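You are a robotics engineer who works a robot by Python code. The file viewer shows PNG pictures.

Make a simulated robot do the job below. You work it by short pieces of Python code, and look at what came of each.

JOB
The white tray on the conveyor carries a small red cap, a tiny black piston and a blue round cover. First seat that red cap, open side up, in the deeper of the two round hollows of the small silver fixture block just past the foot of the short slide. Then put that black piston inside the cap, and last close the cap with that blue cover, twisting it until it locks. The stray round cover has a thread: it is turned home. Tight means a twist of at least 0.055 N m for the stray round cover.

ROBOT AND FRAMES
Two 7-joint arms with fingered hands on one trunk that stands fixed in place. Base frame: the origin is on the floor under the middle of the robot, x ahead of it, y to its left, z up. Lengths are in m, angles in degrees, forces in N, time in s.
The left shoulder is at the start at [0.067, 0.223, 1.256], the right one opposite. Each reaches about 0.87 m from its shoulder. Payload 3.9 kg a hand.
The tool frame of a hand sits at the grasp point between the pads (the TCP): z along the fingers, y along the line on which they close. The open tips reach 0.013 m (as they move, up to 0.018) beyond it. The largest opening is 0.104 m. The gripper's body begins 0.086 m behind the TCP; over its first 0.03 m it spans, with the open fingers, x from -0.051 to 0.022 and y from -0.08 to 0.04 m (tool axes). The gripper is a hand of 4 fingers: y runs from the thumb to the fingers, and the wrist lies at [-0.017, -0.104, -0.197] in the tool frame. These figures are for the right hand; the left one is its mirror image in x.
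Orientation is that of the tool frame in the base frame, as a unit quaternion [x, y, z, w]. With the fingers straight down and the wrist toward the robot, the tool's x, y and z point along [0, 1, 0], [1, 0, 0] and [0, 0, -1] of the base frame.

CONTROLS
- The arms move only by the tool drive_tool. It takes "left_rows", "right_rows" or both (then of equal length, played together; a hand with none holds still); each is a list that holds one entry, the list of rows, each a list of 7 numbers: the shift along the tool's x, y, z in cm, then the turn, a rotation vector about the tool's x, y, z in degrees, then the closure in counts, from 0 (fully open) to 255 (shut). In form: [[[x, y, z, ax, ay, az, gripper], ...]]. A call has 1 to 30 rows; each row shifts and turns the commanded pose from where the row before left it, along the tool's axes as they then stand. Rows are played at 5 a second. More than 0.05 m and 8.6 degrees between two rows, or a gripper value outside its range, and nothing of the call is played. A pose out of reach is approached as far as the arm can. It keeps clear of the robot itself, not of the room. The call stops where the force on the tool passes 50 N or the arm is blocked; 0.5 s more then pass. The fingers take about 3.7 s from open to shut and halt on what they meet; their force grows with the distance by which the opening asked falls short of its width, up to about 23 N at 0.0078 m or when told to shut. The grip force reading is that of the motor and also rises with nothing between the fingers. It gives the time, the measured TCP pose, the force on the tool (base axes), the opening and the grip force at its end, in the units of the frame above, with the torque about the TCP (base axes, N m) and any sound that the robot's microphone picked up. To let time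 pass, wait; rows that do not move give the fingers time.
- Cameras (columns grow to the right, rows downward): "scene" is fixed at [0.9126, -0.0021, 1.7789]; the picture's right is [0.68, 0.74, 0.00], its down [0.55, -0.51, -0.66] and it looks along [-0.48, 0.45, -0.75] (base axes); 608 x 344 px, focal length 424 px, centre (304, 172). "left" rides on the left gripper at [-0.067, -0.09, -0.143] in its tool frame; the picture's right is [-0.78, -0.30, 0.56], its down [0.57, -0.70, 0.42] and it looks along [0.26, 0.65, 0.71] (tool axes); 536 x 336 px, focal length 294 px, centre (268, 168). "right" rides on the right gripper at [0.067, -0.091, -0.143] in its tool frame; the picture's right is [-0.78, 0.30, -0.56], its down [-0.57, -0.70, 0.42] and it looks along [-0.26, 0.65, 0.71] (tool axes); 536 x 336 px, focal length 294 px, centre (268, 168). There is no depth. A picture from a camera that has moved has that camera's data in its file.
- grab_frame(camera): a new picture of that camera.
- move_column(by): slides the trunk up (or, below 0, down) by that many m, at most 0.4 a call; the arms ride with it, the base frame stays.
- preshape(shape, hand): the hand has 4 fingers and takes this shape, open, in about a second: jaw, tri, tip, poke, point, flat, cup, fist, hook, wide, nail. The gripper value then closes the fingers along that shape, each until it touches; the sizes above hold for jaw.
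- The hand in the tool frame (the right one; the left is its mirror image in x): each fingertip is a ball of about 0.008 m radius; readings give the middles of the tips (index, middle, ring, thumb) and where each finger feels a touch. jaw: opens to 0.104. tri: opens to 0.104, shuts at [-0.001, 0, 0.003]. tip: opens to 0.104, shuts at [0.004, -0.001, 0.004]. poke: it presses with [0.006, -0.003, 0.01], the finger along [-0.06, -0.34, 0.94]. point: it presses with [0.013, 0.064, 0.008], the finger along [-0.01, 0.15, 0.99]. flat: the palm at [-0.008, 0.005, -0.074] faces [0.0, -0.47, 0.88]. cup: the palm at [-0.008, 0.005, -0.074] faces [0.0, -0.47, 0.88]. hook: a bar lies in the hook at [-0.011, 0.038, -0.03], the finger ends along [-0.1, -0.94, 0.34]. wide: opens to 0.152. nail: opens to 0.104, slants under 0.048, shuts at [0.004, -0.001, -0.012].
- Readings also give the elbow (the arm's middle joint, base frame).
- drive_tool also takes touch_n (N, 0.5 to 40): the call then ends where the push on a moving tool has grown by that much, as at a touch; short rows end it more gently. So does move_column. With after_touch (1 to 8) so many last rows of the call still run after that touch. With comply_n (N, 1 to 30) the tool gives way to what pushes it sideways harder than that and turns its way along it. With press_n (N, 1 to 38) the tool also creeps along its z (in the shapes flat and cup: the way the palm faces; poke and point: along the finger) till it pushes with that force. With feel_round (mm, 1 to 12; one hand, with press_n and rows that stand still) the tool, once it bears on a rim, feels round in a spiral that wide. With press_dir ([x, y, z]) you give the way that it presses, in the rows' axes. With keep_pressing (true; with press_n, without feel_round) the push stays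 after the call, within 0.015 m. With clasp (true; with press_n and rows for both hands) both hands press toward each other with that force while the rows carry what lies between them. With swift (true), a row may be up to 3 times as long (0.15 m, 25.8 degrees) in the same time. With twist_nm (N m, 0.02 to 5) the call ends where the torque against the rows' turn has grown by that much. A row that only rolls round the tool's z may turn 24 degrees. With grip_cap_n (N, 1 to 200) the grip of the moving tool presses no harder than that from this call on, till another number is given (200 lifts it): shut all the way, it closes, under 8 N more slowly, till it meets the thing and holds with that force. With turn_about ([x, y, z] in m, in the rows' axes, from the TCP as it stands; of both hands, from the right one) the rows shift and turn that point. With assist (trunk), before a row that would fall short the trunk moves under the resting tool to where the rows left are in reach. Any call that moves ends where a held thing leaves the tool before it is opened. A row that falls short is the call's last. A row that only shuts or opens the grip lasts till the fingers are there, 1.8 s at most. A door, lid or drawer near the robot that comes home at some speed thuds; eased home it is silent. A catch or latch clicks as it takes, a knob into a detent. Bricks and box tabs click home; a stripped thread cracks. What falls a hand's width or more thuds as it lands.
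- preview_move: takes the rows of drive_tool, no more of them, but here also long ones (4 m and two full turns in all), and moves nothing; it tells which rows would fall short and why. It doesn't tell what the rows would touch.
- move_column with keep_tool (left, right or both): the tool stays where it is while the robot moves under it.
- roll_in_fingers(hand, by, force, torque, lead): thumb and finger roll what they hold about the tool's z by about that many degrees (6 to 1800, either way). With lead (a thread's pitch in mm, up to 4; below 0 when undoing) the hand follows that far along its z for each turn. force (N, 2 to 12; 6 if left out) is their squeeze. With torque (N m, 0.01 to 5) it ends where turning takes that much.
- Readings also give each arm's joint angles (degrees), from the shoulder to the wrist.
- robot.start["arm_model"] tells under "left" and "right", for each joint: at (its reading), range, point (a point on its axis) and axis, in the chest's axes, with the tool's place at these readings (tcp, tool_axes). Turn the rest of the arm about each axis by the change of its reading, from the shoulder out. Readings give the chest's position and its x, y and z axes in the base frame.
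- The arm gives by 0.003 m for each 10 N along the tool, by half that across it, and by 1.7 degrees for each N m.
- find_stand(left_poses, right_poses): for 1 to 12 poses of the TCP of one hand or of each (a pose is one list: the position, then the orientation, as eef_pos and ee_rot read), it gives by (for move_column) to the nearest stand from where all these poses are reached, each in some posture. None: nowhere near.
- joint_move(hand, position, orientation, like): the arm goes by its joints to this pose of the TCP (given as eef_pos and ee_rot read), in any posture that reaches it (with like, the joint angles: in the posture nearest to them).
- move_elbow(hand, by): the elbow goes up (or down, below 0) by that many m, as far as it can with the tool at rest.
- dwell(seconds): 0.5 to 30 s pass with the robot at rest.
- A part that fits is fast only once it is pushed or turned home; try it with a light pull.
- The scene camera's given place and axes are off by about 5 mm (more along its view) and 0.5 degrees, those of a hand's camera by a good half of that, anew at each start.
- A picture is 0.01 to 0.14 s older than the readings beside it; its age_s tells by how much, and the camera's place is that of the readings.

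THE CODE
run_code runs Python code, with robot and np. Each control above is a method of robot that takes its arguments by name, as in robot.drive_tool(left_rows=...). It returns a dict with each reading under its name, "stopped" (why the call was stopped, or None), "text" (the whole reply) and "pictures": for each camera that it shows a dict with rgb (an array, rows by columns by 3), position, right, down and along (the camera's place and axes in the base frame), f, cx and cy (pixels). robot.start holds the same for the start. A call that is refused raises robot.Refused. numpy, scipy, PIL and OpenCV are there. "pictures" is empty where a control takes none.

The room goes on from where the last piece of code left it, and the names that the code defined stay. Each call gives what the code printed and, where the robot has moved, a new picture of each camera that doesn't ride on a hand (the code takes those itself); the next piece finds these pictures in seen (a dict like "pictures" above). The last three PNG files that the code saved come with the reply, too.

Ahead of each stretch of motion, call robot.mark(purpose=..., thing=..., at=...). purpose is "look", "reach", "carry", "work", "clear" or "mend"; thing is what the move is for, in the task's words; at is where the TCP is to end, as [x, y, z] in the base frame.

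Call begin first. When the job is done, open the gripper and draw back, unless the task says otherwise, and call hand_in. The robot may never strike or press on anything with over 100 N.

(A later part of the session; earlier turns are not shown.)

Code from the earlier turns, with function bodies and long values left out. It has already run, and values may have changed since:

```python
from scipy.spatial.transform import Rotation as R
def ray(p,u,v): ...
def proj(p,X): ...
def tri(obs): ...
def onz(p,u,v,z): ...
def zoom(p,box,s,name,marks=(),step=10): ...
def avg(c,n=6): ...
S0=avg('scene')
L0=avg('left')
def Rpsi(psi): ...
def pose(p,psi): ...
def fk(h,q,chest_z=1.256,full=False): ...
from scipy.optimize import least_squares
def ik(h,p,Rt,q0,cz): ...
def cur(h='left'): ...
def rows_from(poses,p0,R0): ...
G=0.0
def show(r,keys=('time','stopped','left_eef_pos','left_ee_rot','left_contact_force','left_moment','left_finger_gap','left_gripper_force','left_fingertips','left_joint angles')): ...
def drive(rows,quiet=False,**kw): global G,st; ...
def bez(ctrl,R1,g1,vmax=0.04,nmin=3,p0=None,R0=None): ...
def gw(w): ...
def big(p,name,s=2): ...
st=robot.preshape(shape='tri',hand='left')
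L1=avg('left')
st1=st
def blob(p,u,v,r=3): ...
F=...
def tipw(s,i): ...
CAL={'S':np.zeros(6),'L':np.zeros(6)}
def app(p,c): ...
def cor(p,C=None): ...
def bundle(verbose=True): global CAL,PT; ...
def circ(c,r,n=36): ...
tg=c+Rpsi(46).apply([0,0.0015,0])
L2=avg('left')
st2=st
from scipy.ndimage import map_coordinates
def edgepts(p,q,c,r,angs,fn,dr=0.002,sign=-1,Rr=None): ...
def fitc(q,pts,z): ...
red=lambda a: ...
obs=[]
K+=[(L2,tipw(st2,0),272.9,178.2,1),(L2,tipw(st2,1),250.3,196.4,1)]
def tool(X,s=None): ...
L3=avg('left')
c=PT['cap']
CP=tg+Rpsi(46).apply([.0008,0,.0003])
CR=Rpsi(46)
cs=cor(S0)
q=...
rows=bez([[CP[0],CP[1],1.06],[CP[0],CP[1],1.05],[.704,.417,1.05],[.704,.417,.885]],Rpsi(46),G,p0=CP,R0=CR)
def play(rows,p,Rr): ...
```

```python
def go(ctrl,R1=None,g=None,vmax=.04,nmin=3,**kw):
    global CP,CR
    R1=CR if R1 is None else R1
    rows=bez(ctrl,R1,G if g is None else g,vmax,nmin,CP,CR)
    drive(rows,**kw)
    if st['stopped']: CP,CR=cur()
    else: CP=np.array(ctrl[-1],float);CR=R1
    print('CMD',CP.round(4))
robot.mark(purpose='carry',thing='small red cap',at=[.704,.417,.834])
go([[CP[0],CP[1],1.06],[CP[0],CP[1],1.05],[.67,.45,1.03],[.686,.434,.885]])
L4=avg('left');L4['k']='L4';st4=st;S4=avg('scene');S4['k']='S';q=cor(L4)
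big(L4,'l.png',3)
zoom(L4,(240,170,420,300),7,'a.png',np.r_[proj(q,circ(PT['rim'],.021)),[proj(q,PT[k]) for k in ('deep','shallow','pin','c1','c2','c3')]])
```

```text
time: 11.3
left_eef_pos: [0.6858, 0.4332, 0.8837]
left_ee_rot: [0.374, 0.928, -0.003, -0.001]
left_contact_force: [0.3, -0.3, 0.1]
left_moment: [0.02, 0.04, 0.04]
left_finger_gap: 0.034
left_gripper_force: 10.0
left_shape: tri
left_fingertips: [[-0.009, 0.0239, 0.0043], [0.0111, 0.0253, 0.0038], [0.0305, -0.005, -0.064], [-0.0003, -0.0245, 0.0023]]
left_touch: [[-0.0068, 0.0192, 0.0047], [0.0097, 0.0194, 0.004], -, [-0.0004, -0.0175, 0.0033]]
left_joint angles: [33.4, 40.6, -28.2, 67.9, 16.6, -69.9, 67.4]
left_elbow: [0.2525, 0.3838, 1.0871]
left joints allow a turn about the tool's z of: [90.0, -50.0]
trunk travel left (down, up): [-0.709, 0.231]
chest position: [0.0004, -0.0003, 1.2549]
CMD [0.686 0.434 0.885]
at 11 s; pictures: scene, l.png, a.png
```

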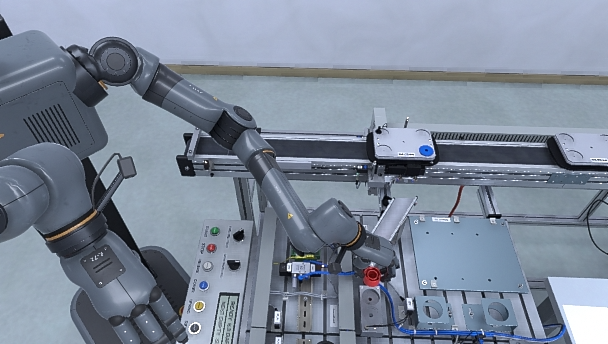

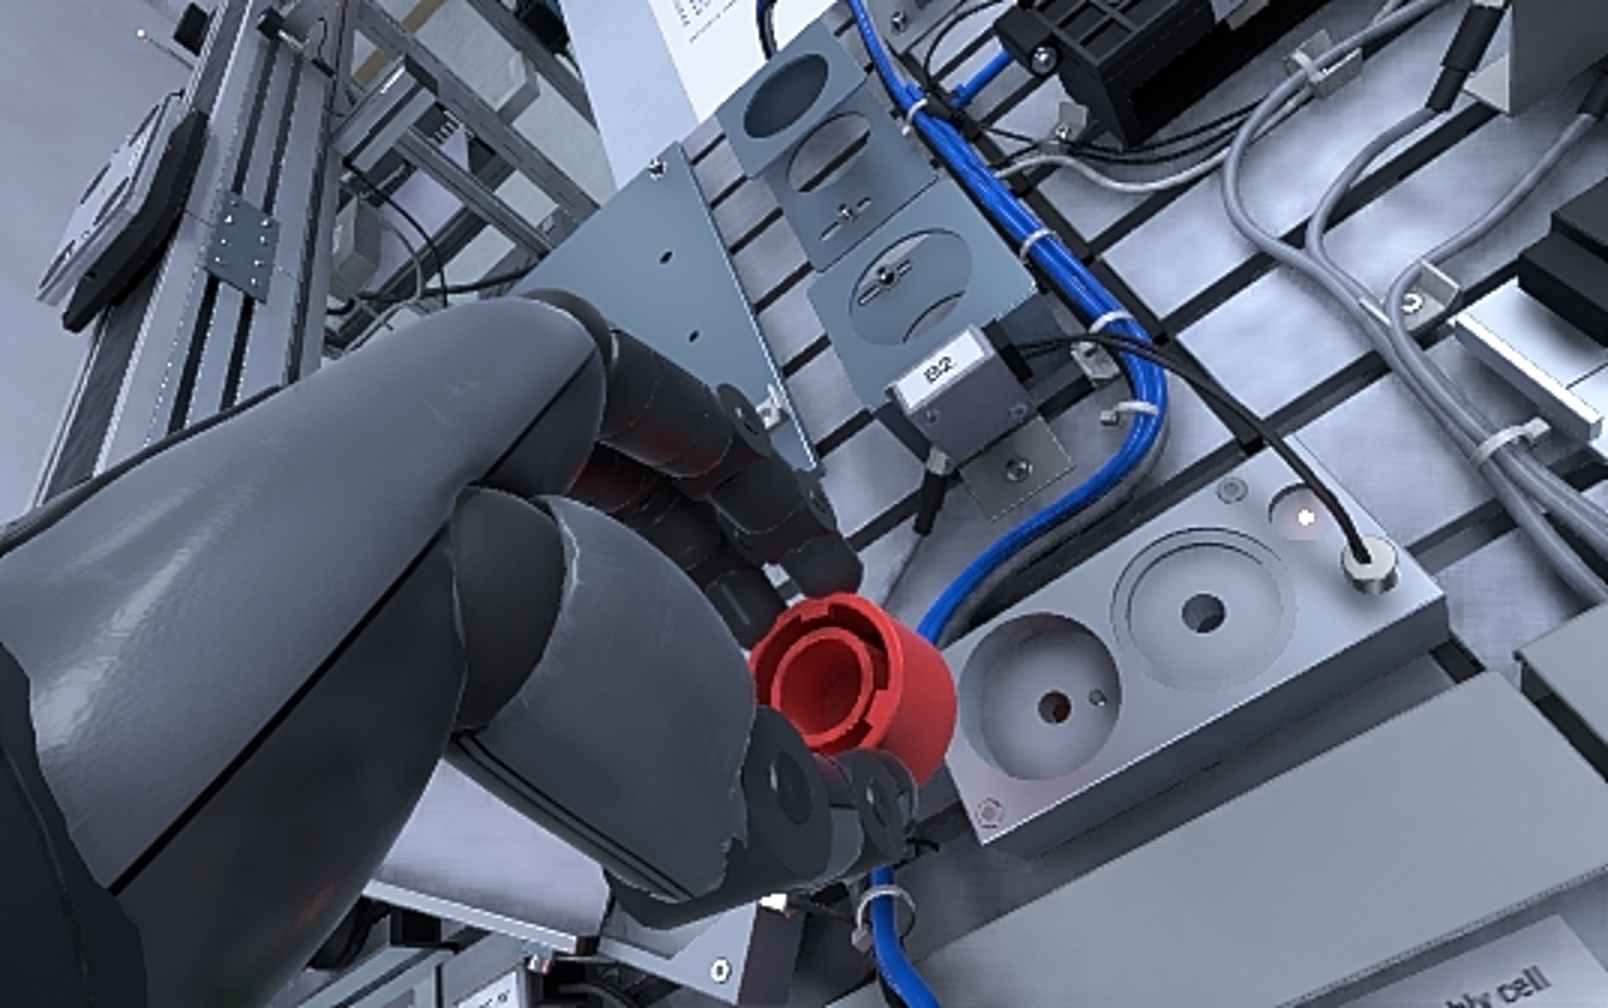

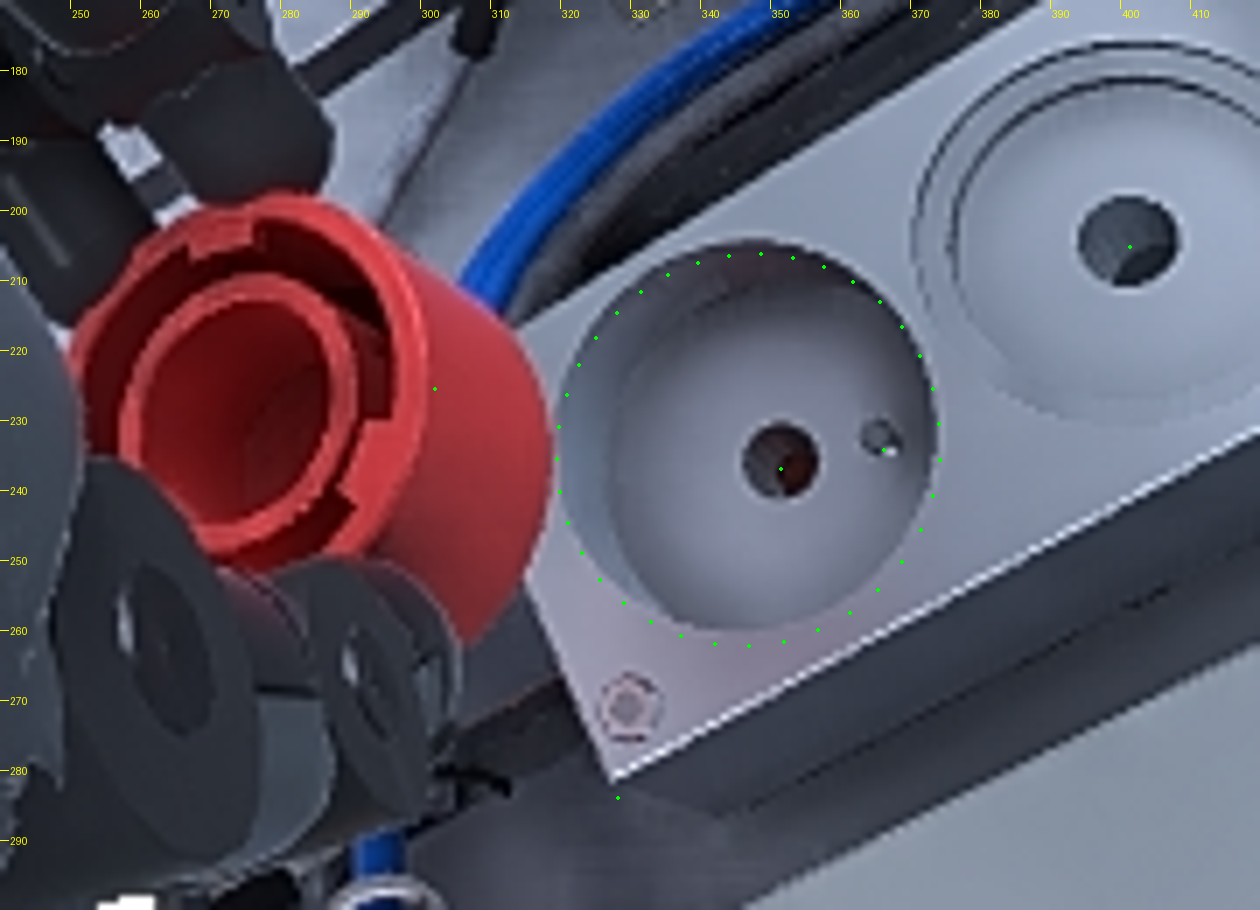

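```python
q=cor(L4);gray=lambda a:a.mean(2)
cc=PT['rim']+[.001,0,0]
for it in range(2):
    e=edgepts(L4,q,cc,.021,list(range(-170,80,8)),gray,.0025,1);cc,r,er=fitc(q,e,cc[2])
print(cc,r,er,proj(q,cc))
F['rim'].append((L4,*proj(q,cc)))
F['deep'].append((L4,351.4,235.7));F['shallow'].append((L4,401.2,204.4));F['c1'].append((L4,327.2,281.8))
F['h3'].append(blob(L4,666/3,257/3,4));F['h4'].append(blob(L4,693/3,336/3,4))
import inspect
def bundle(verbose=True):
    global CAL,PT
    names=list(F);fr=sorted({o[0]['k'] for k in F for o in F[k]}-{'S'})
    x0=np.r_[np.zeros(12+6*len(fr)),np.concatenate([tri(F[k])[0]*1000 for k in names])]
    def un(x):
        C={'S':x[:6],'L':x[6:12]}
        for i,k in enumerate(fr): C[k]=x[12+6*i:18+6*i]
        return C,x[12+6*len(fr):].reshape(-1,3)/1000
    def f(x):
        C,X=un(x);r=[C['S']/[4,4,7,.4,.4,.4],C['L']/[2,2,3,.25,.25,.25]]+[C[k]/[.7,.7,.7,.1,.1,.1] for k in fr]
        cc={}
        for k,Xk in zip(names,X):
            for p,u,v in F[k]:
                if p['k'] not in cc: cc[p['k']]=cor(p,C)
                r.append((proj(cc[p['k']],Xk)-[u,v])/.25)
        for p,Xk,u,v,s in K: r.append((proj(app(p,C['S'] if p['k']=='S' else C['L']),Xk)-[u,v])/(s*1.3))
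        return np.concatenate(r)
    s=least_squares(f,x0);CAL,X=un(s.x);PT=dict(zip(names,X))
    sd=np.sqrt(np.diag(np.linalg.inv(s.jac.T@s.jac)))
    print('cost',2*s.cost,len(s.fun)-len(x0));print({k:v.round(2) for k,v in CAL.items()})
    if verbose:
        for k,e in zip(names,sd[12+6*len(fr):].reshape(-1,3)): print(k,PT[k].round(4),e.round(1))
bundle()
# cap in hand: same camera-frame position as at L3
q3=cor(L3);cc=PT['cap']
for it in range(2):
    e=edgepts(L3,q3,cc,.0097,range(-170,120,10),red,.0018,1);cc,r,er=fitc(q3,e,cc[2])
print('L3',cc,r,proj(q3,cc),cc-q3['position'])
q=cor(L4);cc=q['position']+cc-q3['position']
for it in range(2):
    e=edgepts(L4,q,cc,.0097,range(-170,120,10),red,.0018,1);cc,r,er=fitc(q,e,cc[2])
print('L4',cc,r,proj(q,cc));capheld=cc
zoom(L4,(240,170,380,290),8,'a.png',np.r_[proj(q,circ(cc,.0195)),proj(q,circ(cc-[0,0,.0225],.0195)),proj(q,circ(PT['rim'],.021))])
cs=cor(S4);zoom(S4,(345,250,405,320),14,'b.png',np.r_[proj(cs,circ(cc,.0195)),proj(cs,circ(cc-[0,0,.0225],.0195)),proj(cs,circ(PT['rim'],.021))])
print(PT['rim']-cc)
```

```text
[0.70521461 0.41800076 0.82086926] 21.06765300351416 0.0748391232979504 [344.97269759 231.1671019 ]
cost 23.025739467673617 64
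{'S': array([ 1.06, -1.4 , -9.41, -0.14,  0.34, -0.08]), 'L': array([-2.07, -1.54,  0.48, -0.18, -0.03,  0.07]), 'L0': array([-0.13,  0.16,  0.24, -0.04, -0.03,  0.  ]), 'L1': array([-0.13,  0.11, -0.16,  0.  ,  0.  , -0.02]), 'L2': array([-0.25, -0.32,  0.08,  0.01,  0.02,  0.05]), 'L4': array([ 0.08,  0.2 , -0.18, -0.02, -0.01, -0.03])}
deep [0.7049 0.4171 0.8089] [0.9 1.1 1.9]
shallow [0.7343 0.3849 0.818 ] [1.  1.1 2. ]
c1 [0.6665 0.4191 0.8218] [0.8 1.1 1.7]
c2 [0.7012 0.4552 0.8209] [1.  1.2 1.9]
c3 [0.7473 0.3394 0.8214] [1.1 1.2 2.1]
rim [0.7049 0.4177 0.821 ] [0.9 1.1 1.9]
pin [0.7097 0.4066 0.81  ] [1.  1.2 2. ]
cover [0.5563 0.7903 0.9548] [0.7 1.4 1.4]
trayhole [0.4918 0.7723 0.9523] [0.6 1.4 1.6]
cap [0.4749 0.7081 0.9711] [0.6 1.1 1.4]
h1 [0.7782 0.7781 0.7997] [1.1 1.6 1.8]
h2 [0.7301 0.7301 0.7999] [1.  1.5 1.7]
h3 [0.8743 0.6824 0.7997] [1.1 1.7 1.8]
h4 [0.8267 0.6345 0.7996] [1.  1.5 1.7]
L3 [0.47573377 0.70807737 0.97109732] 9.848267306609825 [273.95819178 227.92915271] [ 0.01415095  0.10883248 -0.14575508]
L4 [0.68489851 0.43334014 0.88460515] 9.870808243022136 [273.40888482 228.42306274]
[ 0.02005138 -0.01567788 -0.06357683]
at 11 s; pictures: a.png, b.png
```

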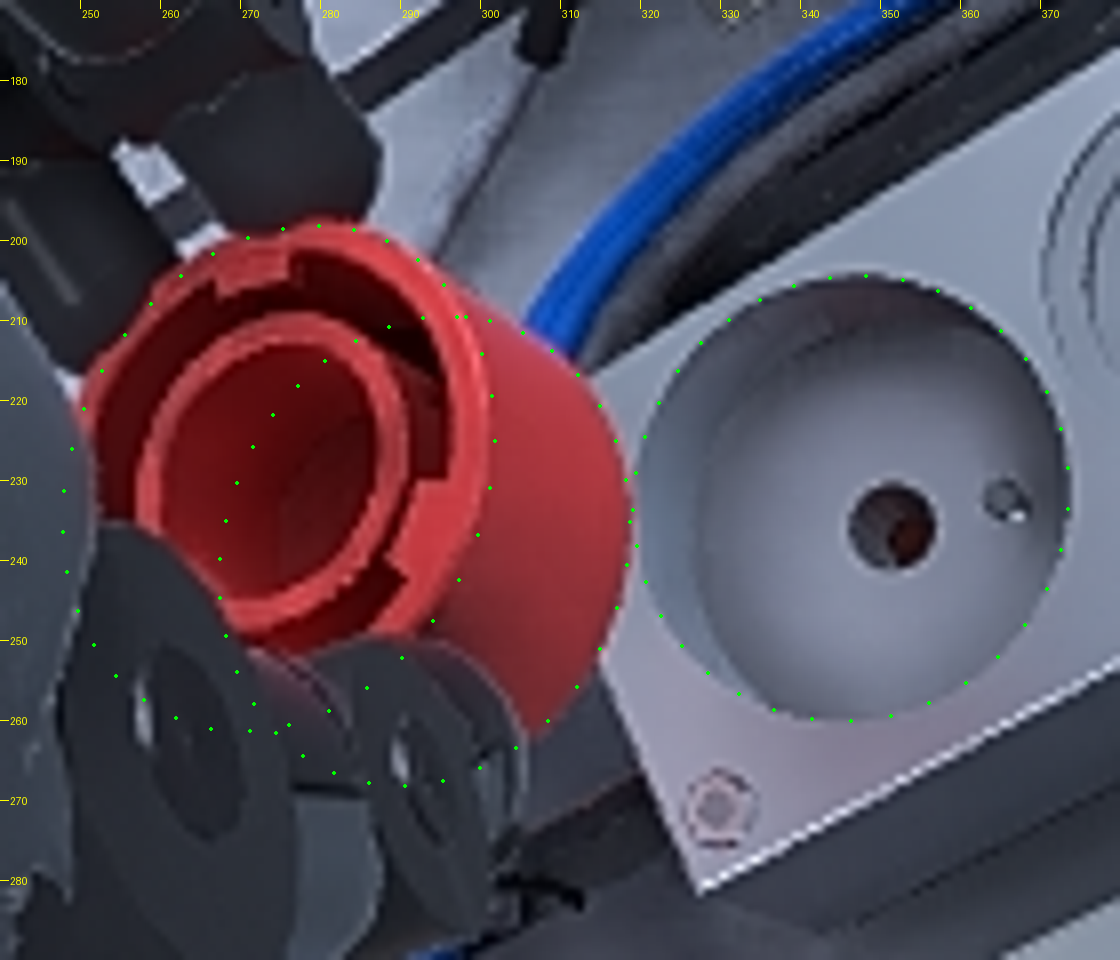

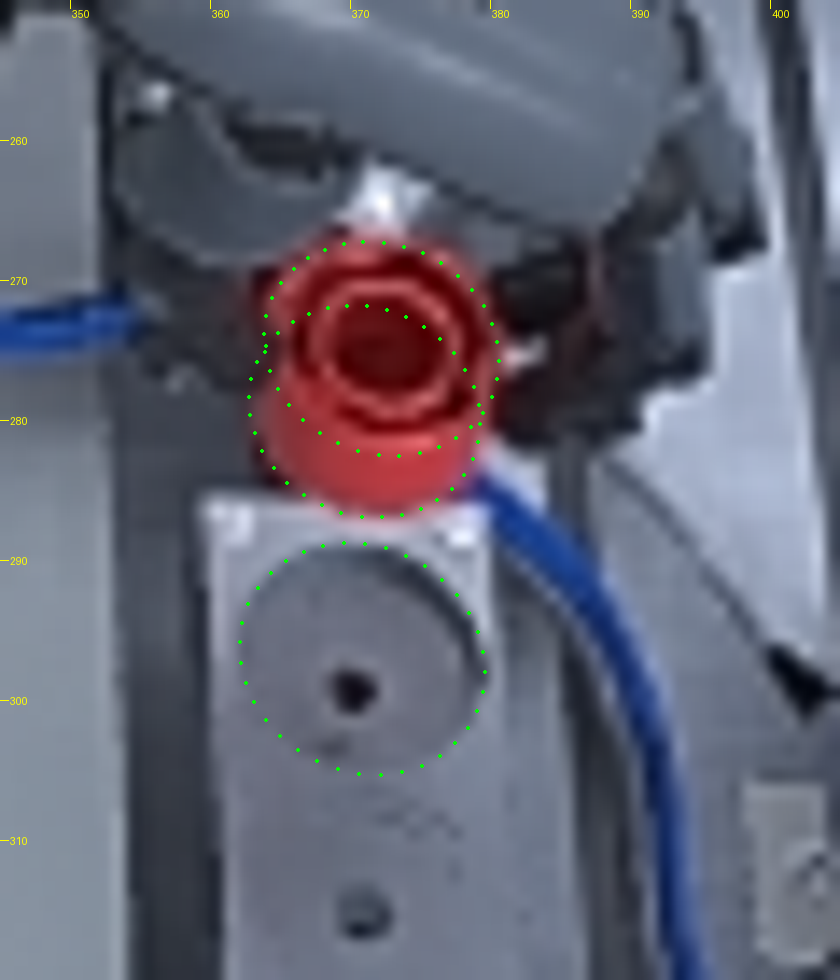

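```python
FX=CP[:2]+(PT['rim']-capheld)[:2]+[0,-.0002];print(FX)
robot.mark(purpose='carry',thing='small red cap',at=[float(FX[0]),float(FX[1]),.833])
rows=bez([[FX[0],FX[1],.872],[FX[0],FX[1],.848]],CR,G,.015,4,CP,CR)
rows+=[[0,0,.3,0,0,0,G]]*4+[[0,0,.12,0,0,0,G]]*5
drive(rows,touch_n=3)
L5=avg('left');L5['k']='L5';st5=st;S5=avg('scene');q=cor(L5)
zoom(L5,(220,160,380,290),7,'a.png',np.r_[proj(q,circ(PT['rim'],.021)),proj(q,circ(PT['rim']+[0,0,.0105],.0195))])
cs=cor(S5);zoom(S5,(345,260,405,330),14,'b.png',np.r_[proj(cs,circ(PT['rim']+[0,0,.0105],.0195))])
```

```text
[0.70605138 0.41812212]
time: 13.3
left_eef_pos: [0.7046, 0.418, 0.856]
left_ee_rot: [0.374, 0.928, -0.003, -0.001]
left_contact_force: [0.6, -0.8, 0.3]
left_moment: [0.01, 0.02, 0.04]
left_finger_gap: 0.0243
left_gripper_force: 0.1
left_shape: tri
left_fingertips: [[-0.0091, 0.0197, 0.0041], [0.0115, 0.021, 0.0039], [0.0299, -0.0068, -0.0574], [0.0001, -0.0204, 0.0036]]
left_joint angles: [37.7, 35.7, -31.5, 57.4, 14.9, -64.8, 68.7]
left_elbow: [0.2695, 0.3549, 1.0891]
left joints allow a turn about the tool's z of: [80.0, -30.0]
trunk travel left (down, up): [-0.709, 0.231]
chest position: [0.0004, -0.0004, 1.2549]
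stopped in row 4 (left hand): the held thing left the tool; the commanded pose is now the measured one
at 13 s; pictures: scene, a.png, b.png
```

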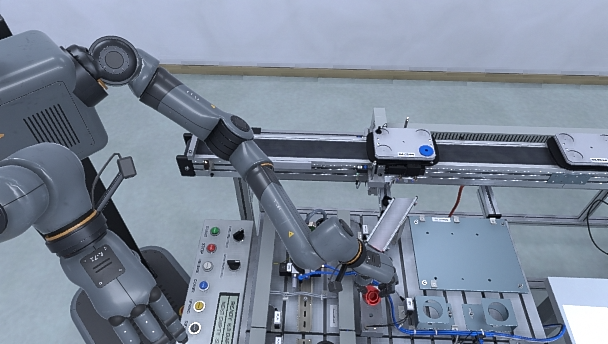

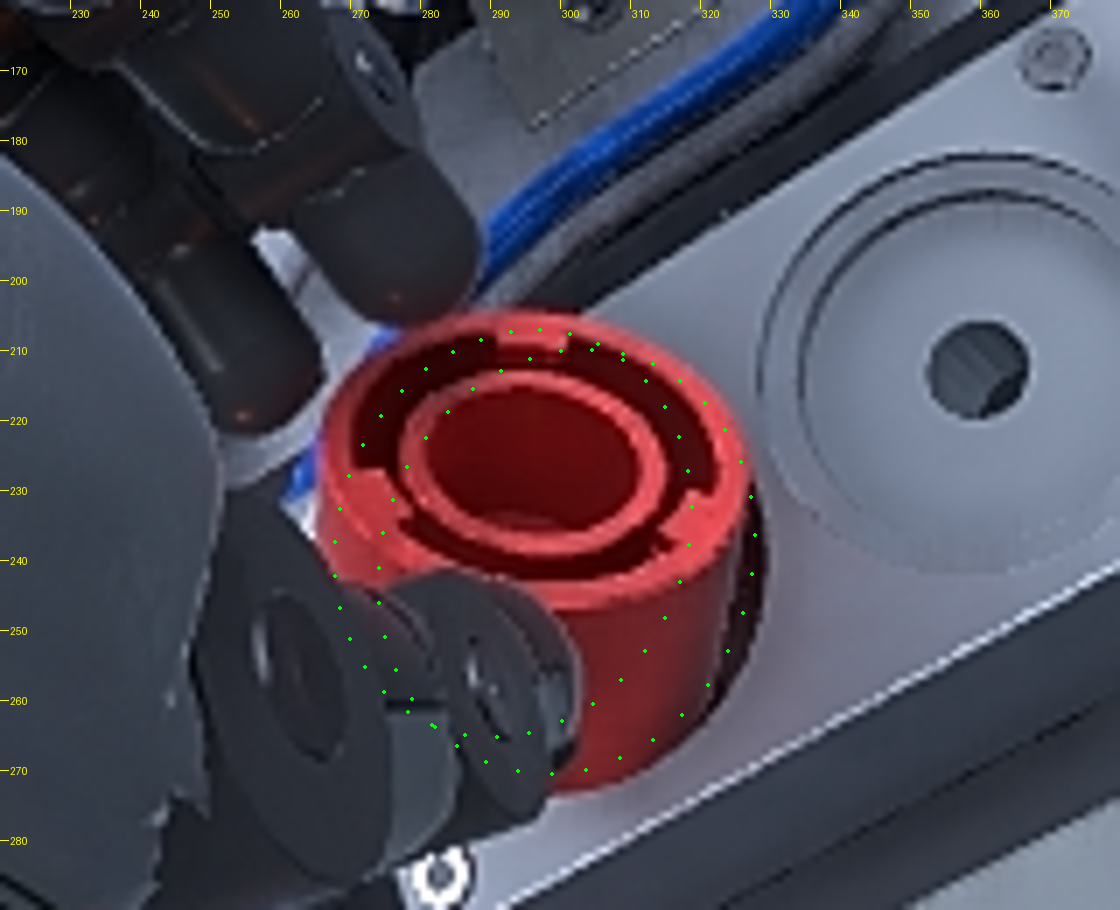

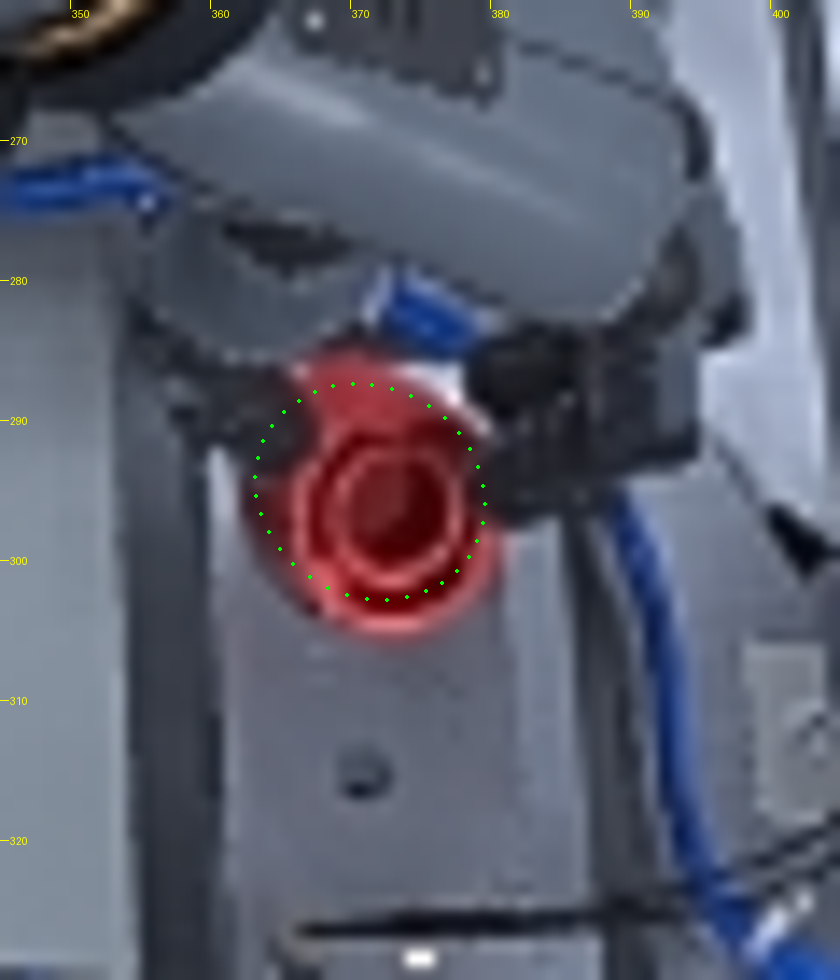

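```python
CP,CR=cur();CR=Rpsi(46)
L5=avg('left');L5['k']='L5';S5=avg('scene');q=cor(L5);cs=cor(S5)
def z2p(pts,box,s): return np.array(pts)/s+np.array(box[:2])
inner=z2p([(425,452),(450,405),(520,386),(590,404),(640,465),(620,512),(555,532),(470,508)],(220,160),7)
mid=z2p([(350,440),(400,362),(490,332),(620,348),(690,395),(718,460),(620,575),(540,580),(440,550)],(220,160),7)
def capR(x): return R.from_rotvec([x[3],x[4],0],degrees=True)
def onplane(q,uv,c,n):
    o,d=ray(q,*uv);return o+d*((c-o)@n)/(d@n)
def f(x):
    c=x[:3]/1000;n=capR(x).apply([0,0,1])
    r=[(np.linalg.norm(onplane(q,uv,c,n)-c)-.0098)*1000/.2 for uv in inner]+[(np.linalg.norm(onplane(q,uv,c,n)-c)-.0168)*1000/.2 for uv in mid]
    return np.r_[r,(proj(cs,c)-[345+395/14,260+511/14])/.2]
for a in [(0,25),(25,0),(-25,0),(0,-25)]:
    s=least_squares(f,np.r_[708,418,838,a]);print(s.x.round(1),s.cost,capR(s.x).apply([0,0,1]))
s=least_squares(f,np.r_[708,418,838,0,25]);c=s.x[:3]/1000;Rc=capR(s.x)
top=c+Rc.apply(circ([0,0,0],.0195));bot=c+Rc.apply(circ([0,0,-.0228],.0195))
print('bottom rel rim',((bot-PT['rim'])*1000).round(1)[::3],np.linalg.norm((bot-PT['rim'])[::3,:2],axis=1))
print('top rel',((top-PT['rim'])*1000).round(1)[::3])
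print([((tipw(st,i)-PT['rim'])*1000).round(1) for i in (0,1,3)])
zoom(L5,(220,160,380,290),7,'a.png',np.r_[proj(q,top),proj(q,bot)]);zoom(S5,(345,260,405,330),14,'b.png',np.r_[proj(cs,top),proj(cs,bot)])
```

```text
[711.7 412.6 838.6  16.8  40.5] 85.47460417961143 [ 0.64015252 -0.2661191   0.72068396]
[711.7 412.6 838.6  85.9 206.7] 85.47460417684847 [-0.64015269  0.26611955 -0.72068365]
[711.7 412.6 838.6  16.8  40.5] 85.47460417722218 [ 0.64015282 -0.26611976  0.72068346]
[710.9 413.2 837.1  32.4 -57. ] 26.62154880802114 [-0.79148596 -0.44992335  0.41366528]
bottom rel rim [[  7.1   2.9 -11.4]
 [  6.   12.   -7.1]
 [  1.3  18.1  -0.7]
 [ -5.9  19.7   6.3]
 [-13.6  16.2  11.8]
 [-19.7   8.7  14.5]
 [-22.7  -0.9  13.6]
 [-21.6 -10.    9.3]
 [-16.9 -16.2   2.8]
 [ -9.7 -17.7  -4.1]
 [ -2.  -14.2  -9.6]
 [  4.1  -6.7 -12.3]] [0.00763564 0.01343582 0.01818931 0.02053856 0.02113211 0.02151931
 0.02267446 0.0238445  0.02339072 0.02020873 0.01438793 0.00784871]
top rel [[ 21.7  -3.2   5. ]
 [ 20.6   5.9   9.3]
 [ 15.9  12.1  15.8]
 [  8.7  13.6  22.7]
 [  1.   10.1  28.3]
 [ -5.1   2.6  30.9]
 [ -8.1  -7.   30. ]
 [ -7.  -16.1  25.7]
 [ -2.3 -22.2  19.3]
 [  4.9 -23.8  12.3]
 [ 12.6 -20.3   6.8]
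 [ 18.7 -12.8   4.1]]
[array([19.9,  8.2, 30.8]), array([ 5.9, 23.4, 30.9]), array([-14.6, -14.3,  31.5])]
at 13 s; pictures: a.png, b.png
```

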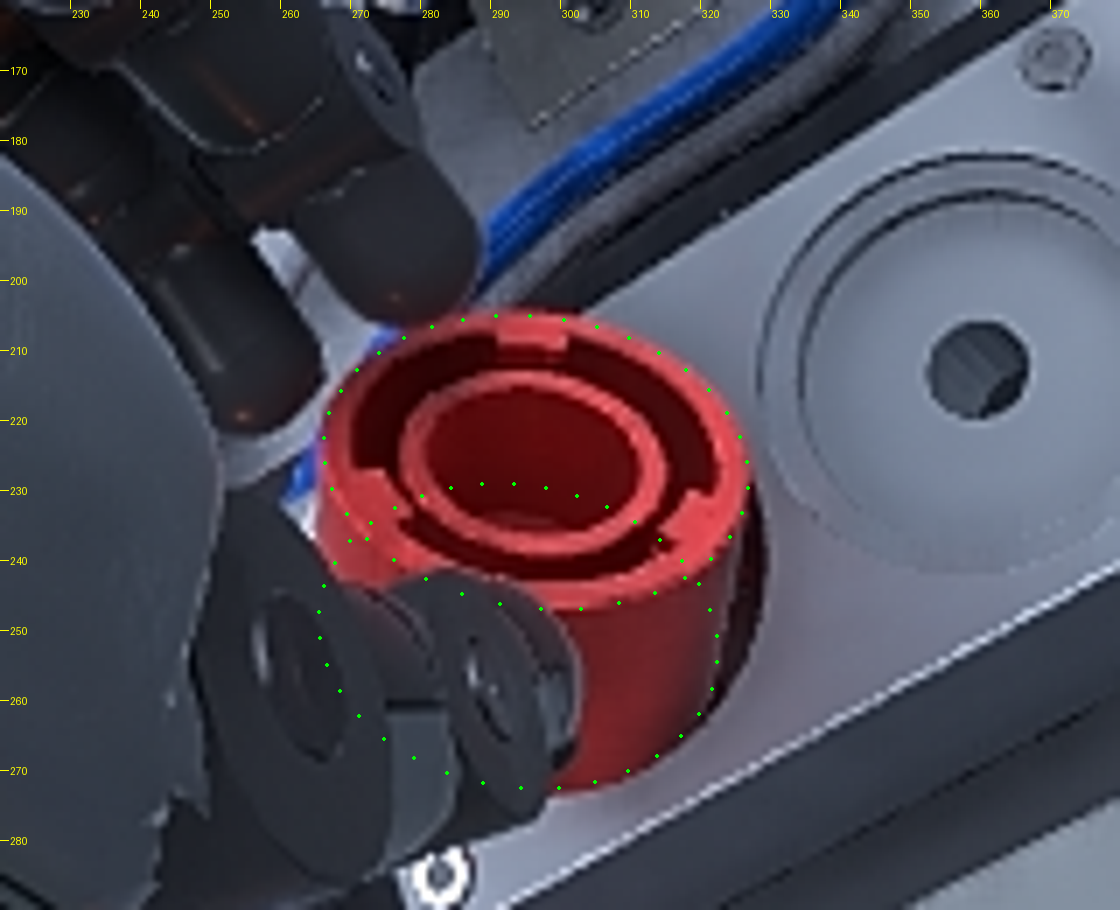

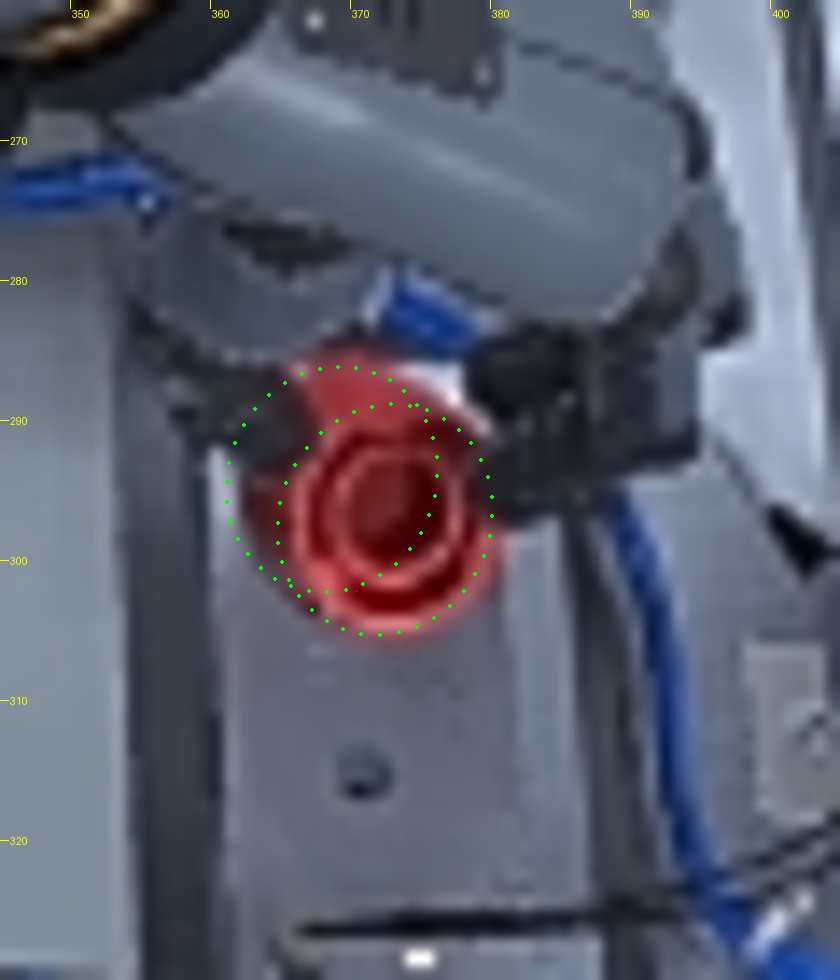

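```python
robot.mark(purpose='mend',thing='small red cap',at=list(map(float,CP)))
drive([[0,0,0,0,0,0,gw(0.062)]])
L6=avg('left');L6['k']='L6';S6=avg('scene');q=cor(L6);cs=cor(S6)
zoom(L6,(220,160,380,290),7,'a.png',np.r_[proj(q,circ(PT['rim'],.021))]);zoom(S6,(345,260,405,330),14,'b.png')
```

```text
time: 14.4
left_eef_pos: [0.7044, 0.4183, 0.856]
left_ee_rot: [0.374, 0.928, -0.003, 0.0]
left_contact_force: [-0.1, 0.3, -1.5]
left_mean force: [0.1, 0.15, -0.1]
left_moment: [0.01, -0.02, 0.02]
left_finger_gap: 0.0609
left_gripper_force: 0.0
left_shape: tri
left_fingertips: [[-0.0101, 0.0396, 0.0041], [0.0107, 0.0389, 0.0035], [0.03, -0.0068, -0.054], [0.0002, -0.0397, 0.0028]]
left_joint angles: [37.7, 35.8, -31.4, 57.5, 14.9, -64.8, 68.7]
left_elbow: [0.2695, 0.3549, 1.0891]
left joints allow a turn about the tool's z of: [80.0, -30.0]
trunk travel left (down, up): [-0.709, 0.231]
chest position: [0.0004, -0.0003, 1.2549]
at 14 s; pictures: scene, a.png, b.png
```

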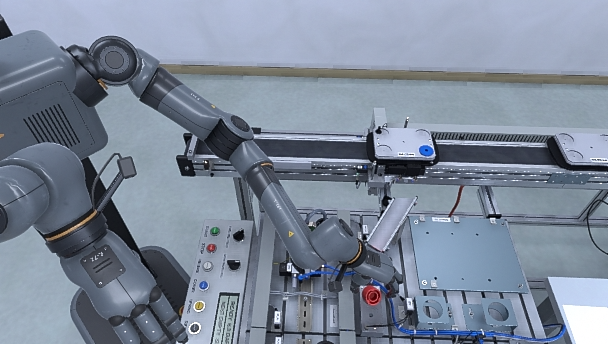

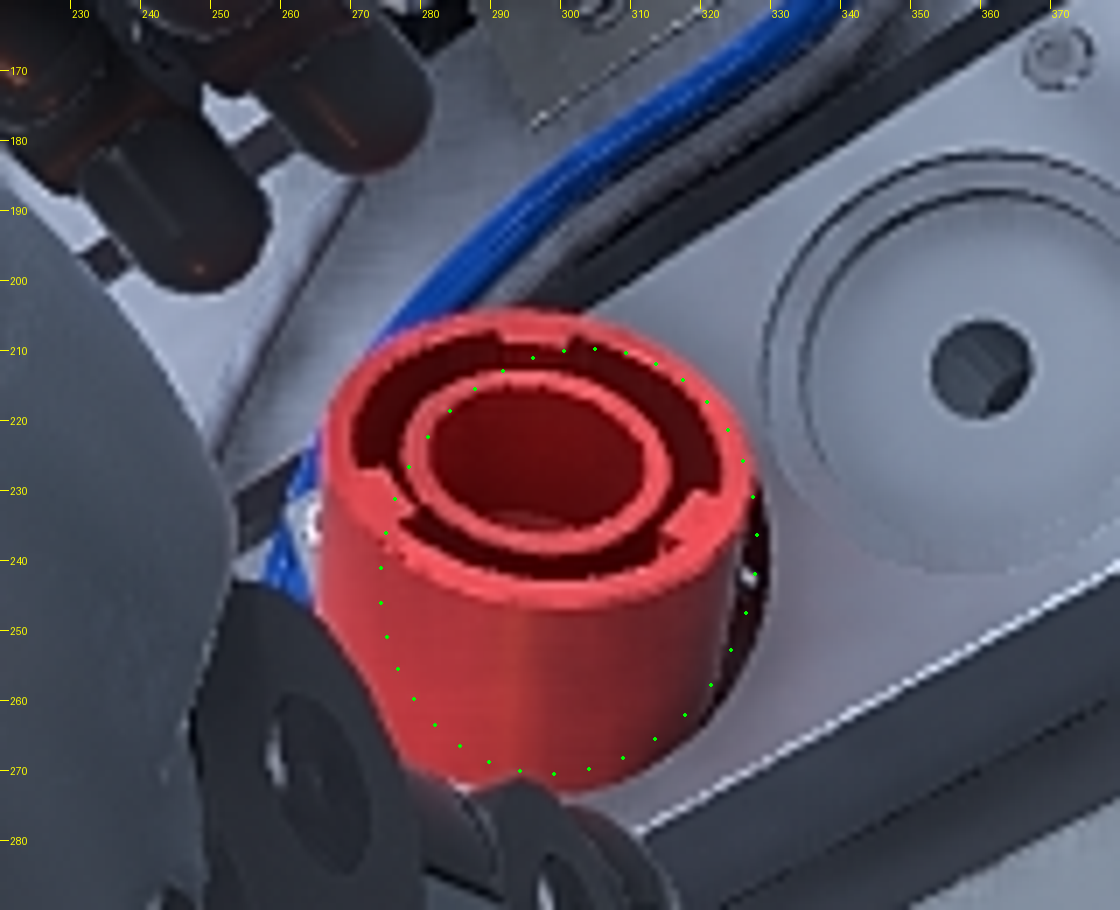

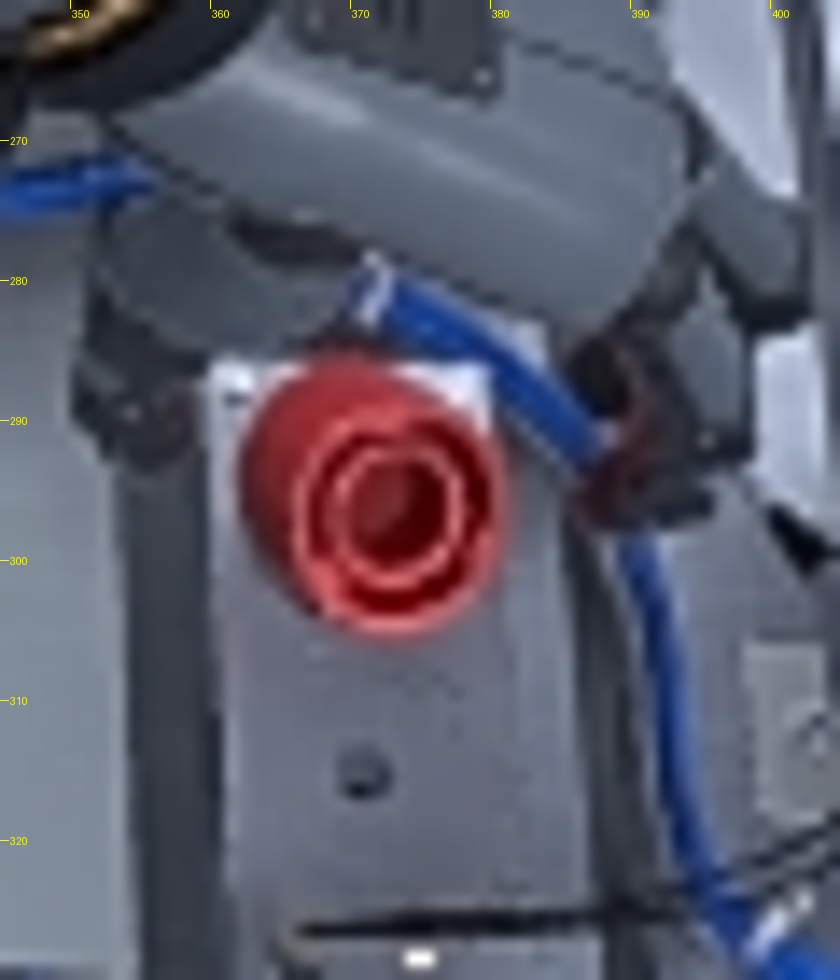

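```python
q4=cor(L4)
# fixture landmarks from L4
cc=PT['shallow'].copy();cc[2]=PT['rim'][2]
def darkpts(p,q,c,r,angs,dr=.0015):
    img=p['rgb'].astype(float).mean(2);out=[];rr=np.linspace(r-dr,r+dr,41)
    for a in np.radians(angs):
        uv=proj(q,np.array(c)+rr[:,None]*np.array([np.cos(a),np.sin(a),0]))
        out.append(uv[np.argmin(map_coordinates(img,[uv[:,1]-.5,uv[:,0]-.5],order=3))])
    return np.array(out)
big(L6,'l.png',3)
LM={'shallow':PT['shallow'],'screw':onz(q4,1232/3,490/3,.821),'c3':onz(q4,1446/3,594/3,.821)}
print(LM,{k:proj(cor(L6),v) for k,v in LM.items()})
zoom(L6,(340,150,480,240),8,'a.png',[proj(cor(L6),v) for v in LM.values()])
zoom(L4,(380,140,520,230),8,'b.png',[proj(q4,v) for v in LM.values()])
```

```text
{'shallow': array([0.73432956, 0.38490302, 0.81800983]), 'screw': array([0.76528881, 0.38464417, 0.821     ]), 'c3': array([0.74667439, 0.33980191, 0.821     ])} {'shallow': array([357.87514658, 210.18223187]), 'screw': array([369.33499516, 165.73606494]), 'c3': array([439.01718246, 204.24338153])}
at 14 s; pictures: l.png, a.png, b.png
```

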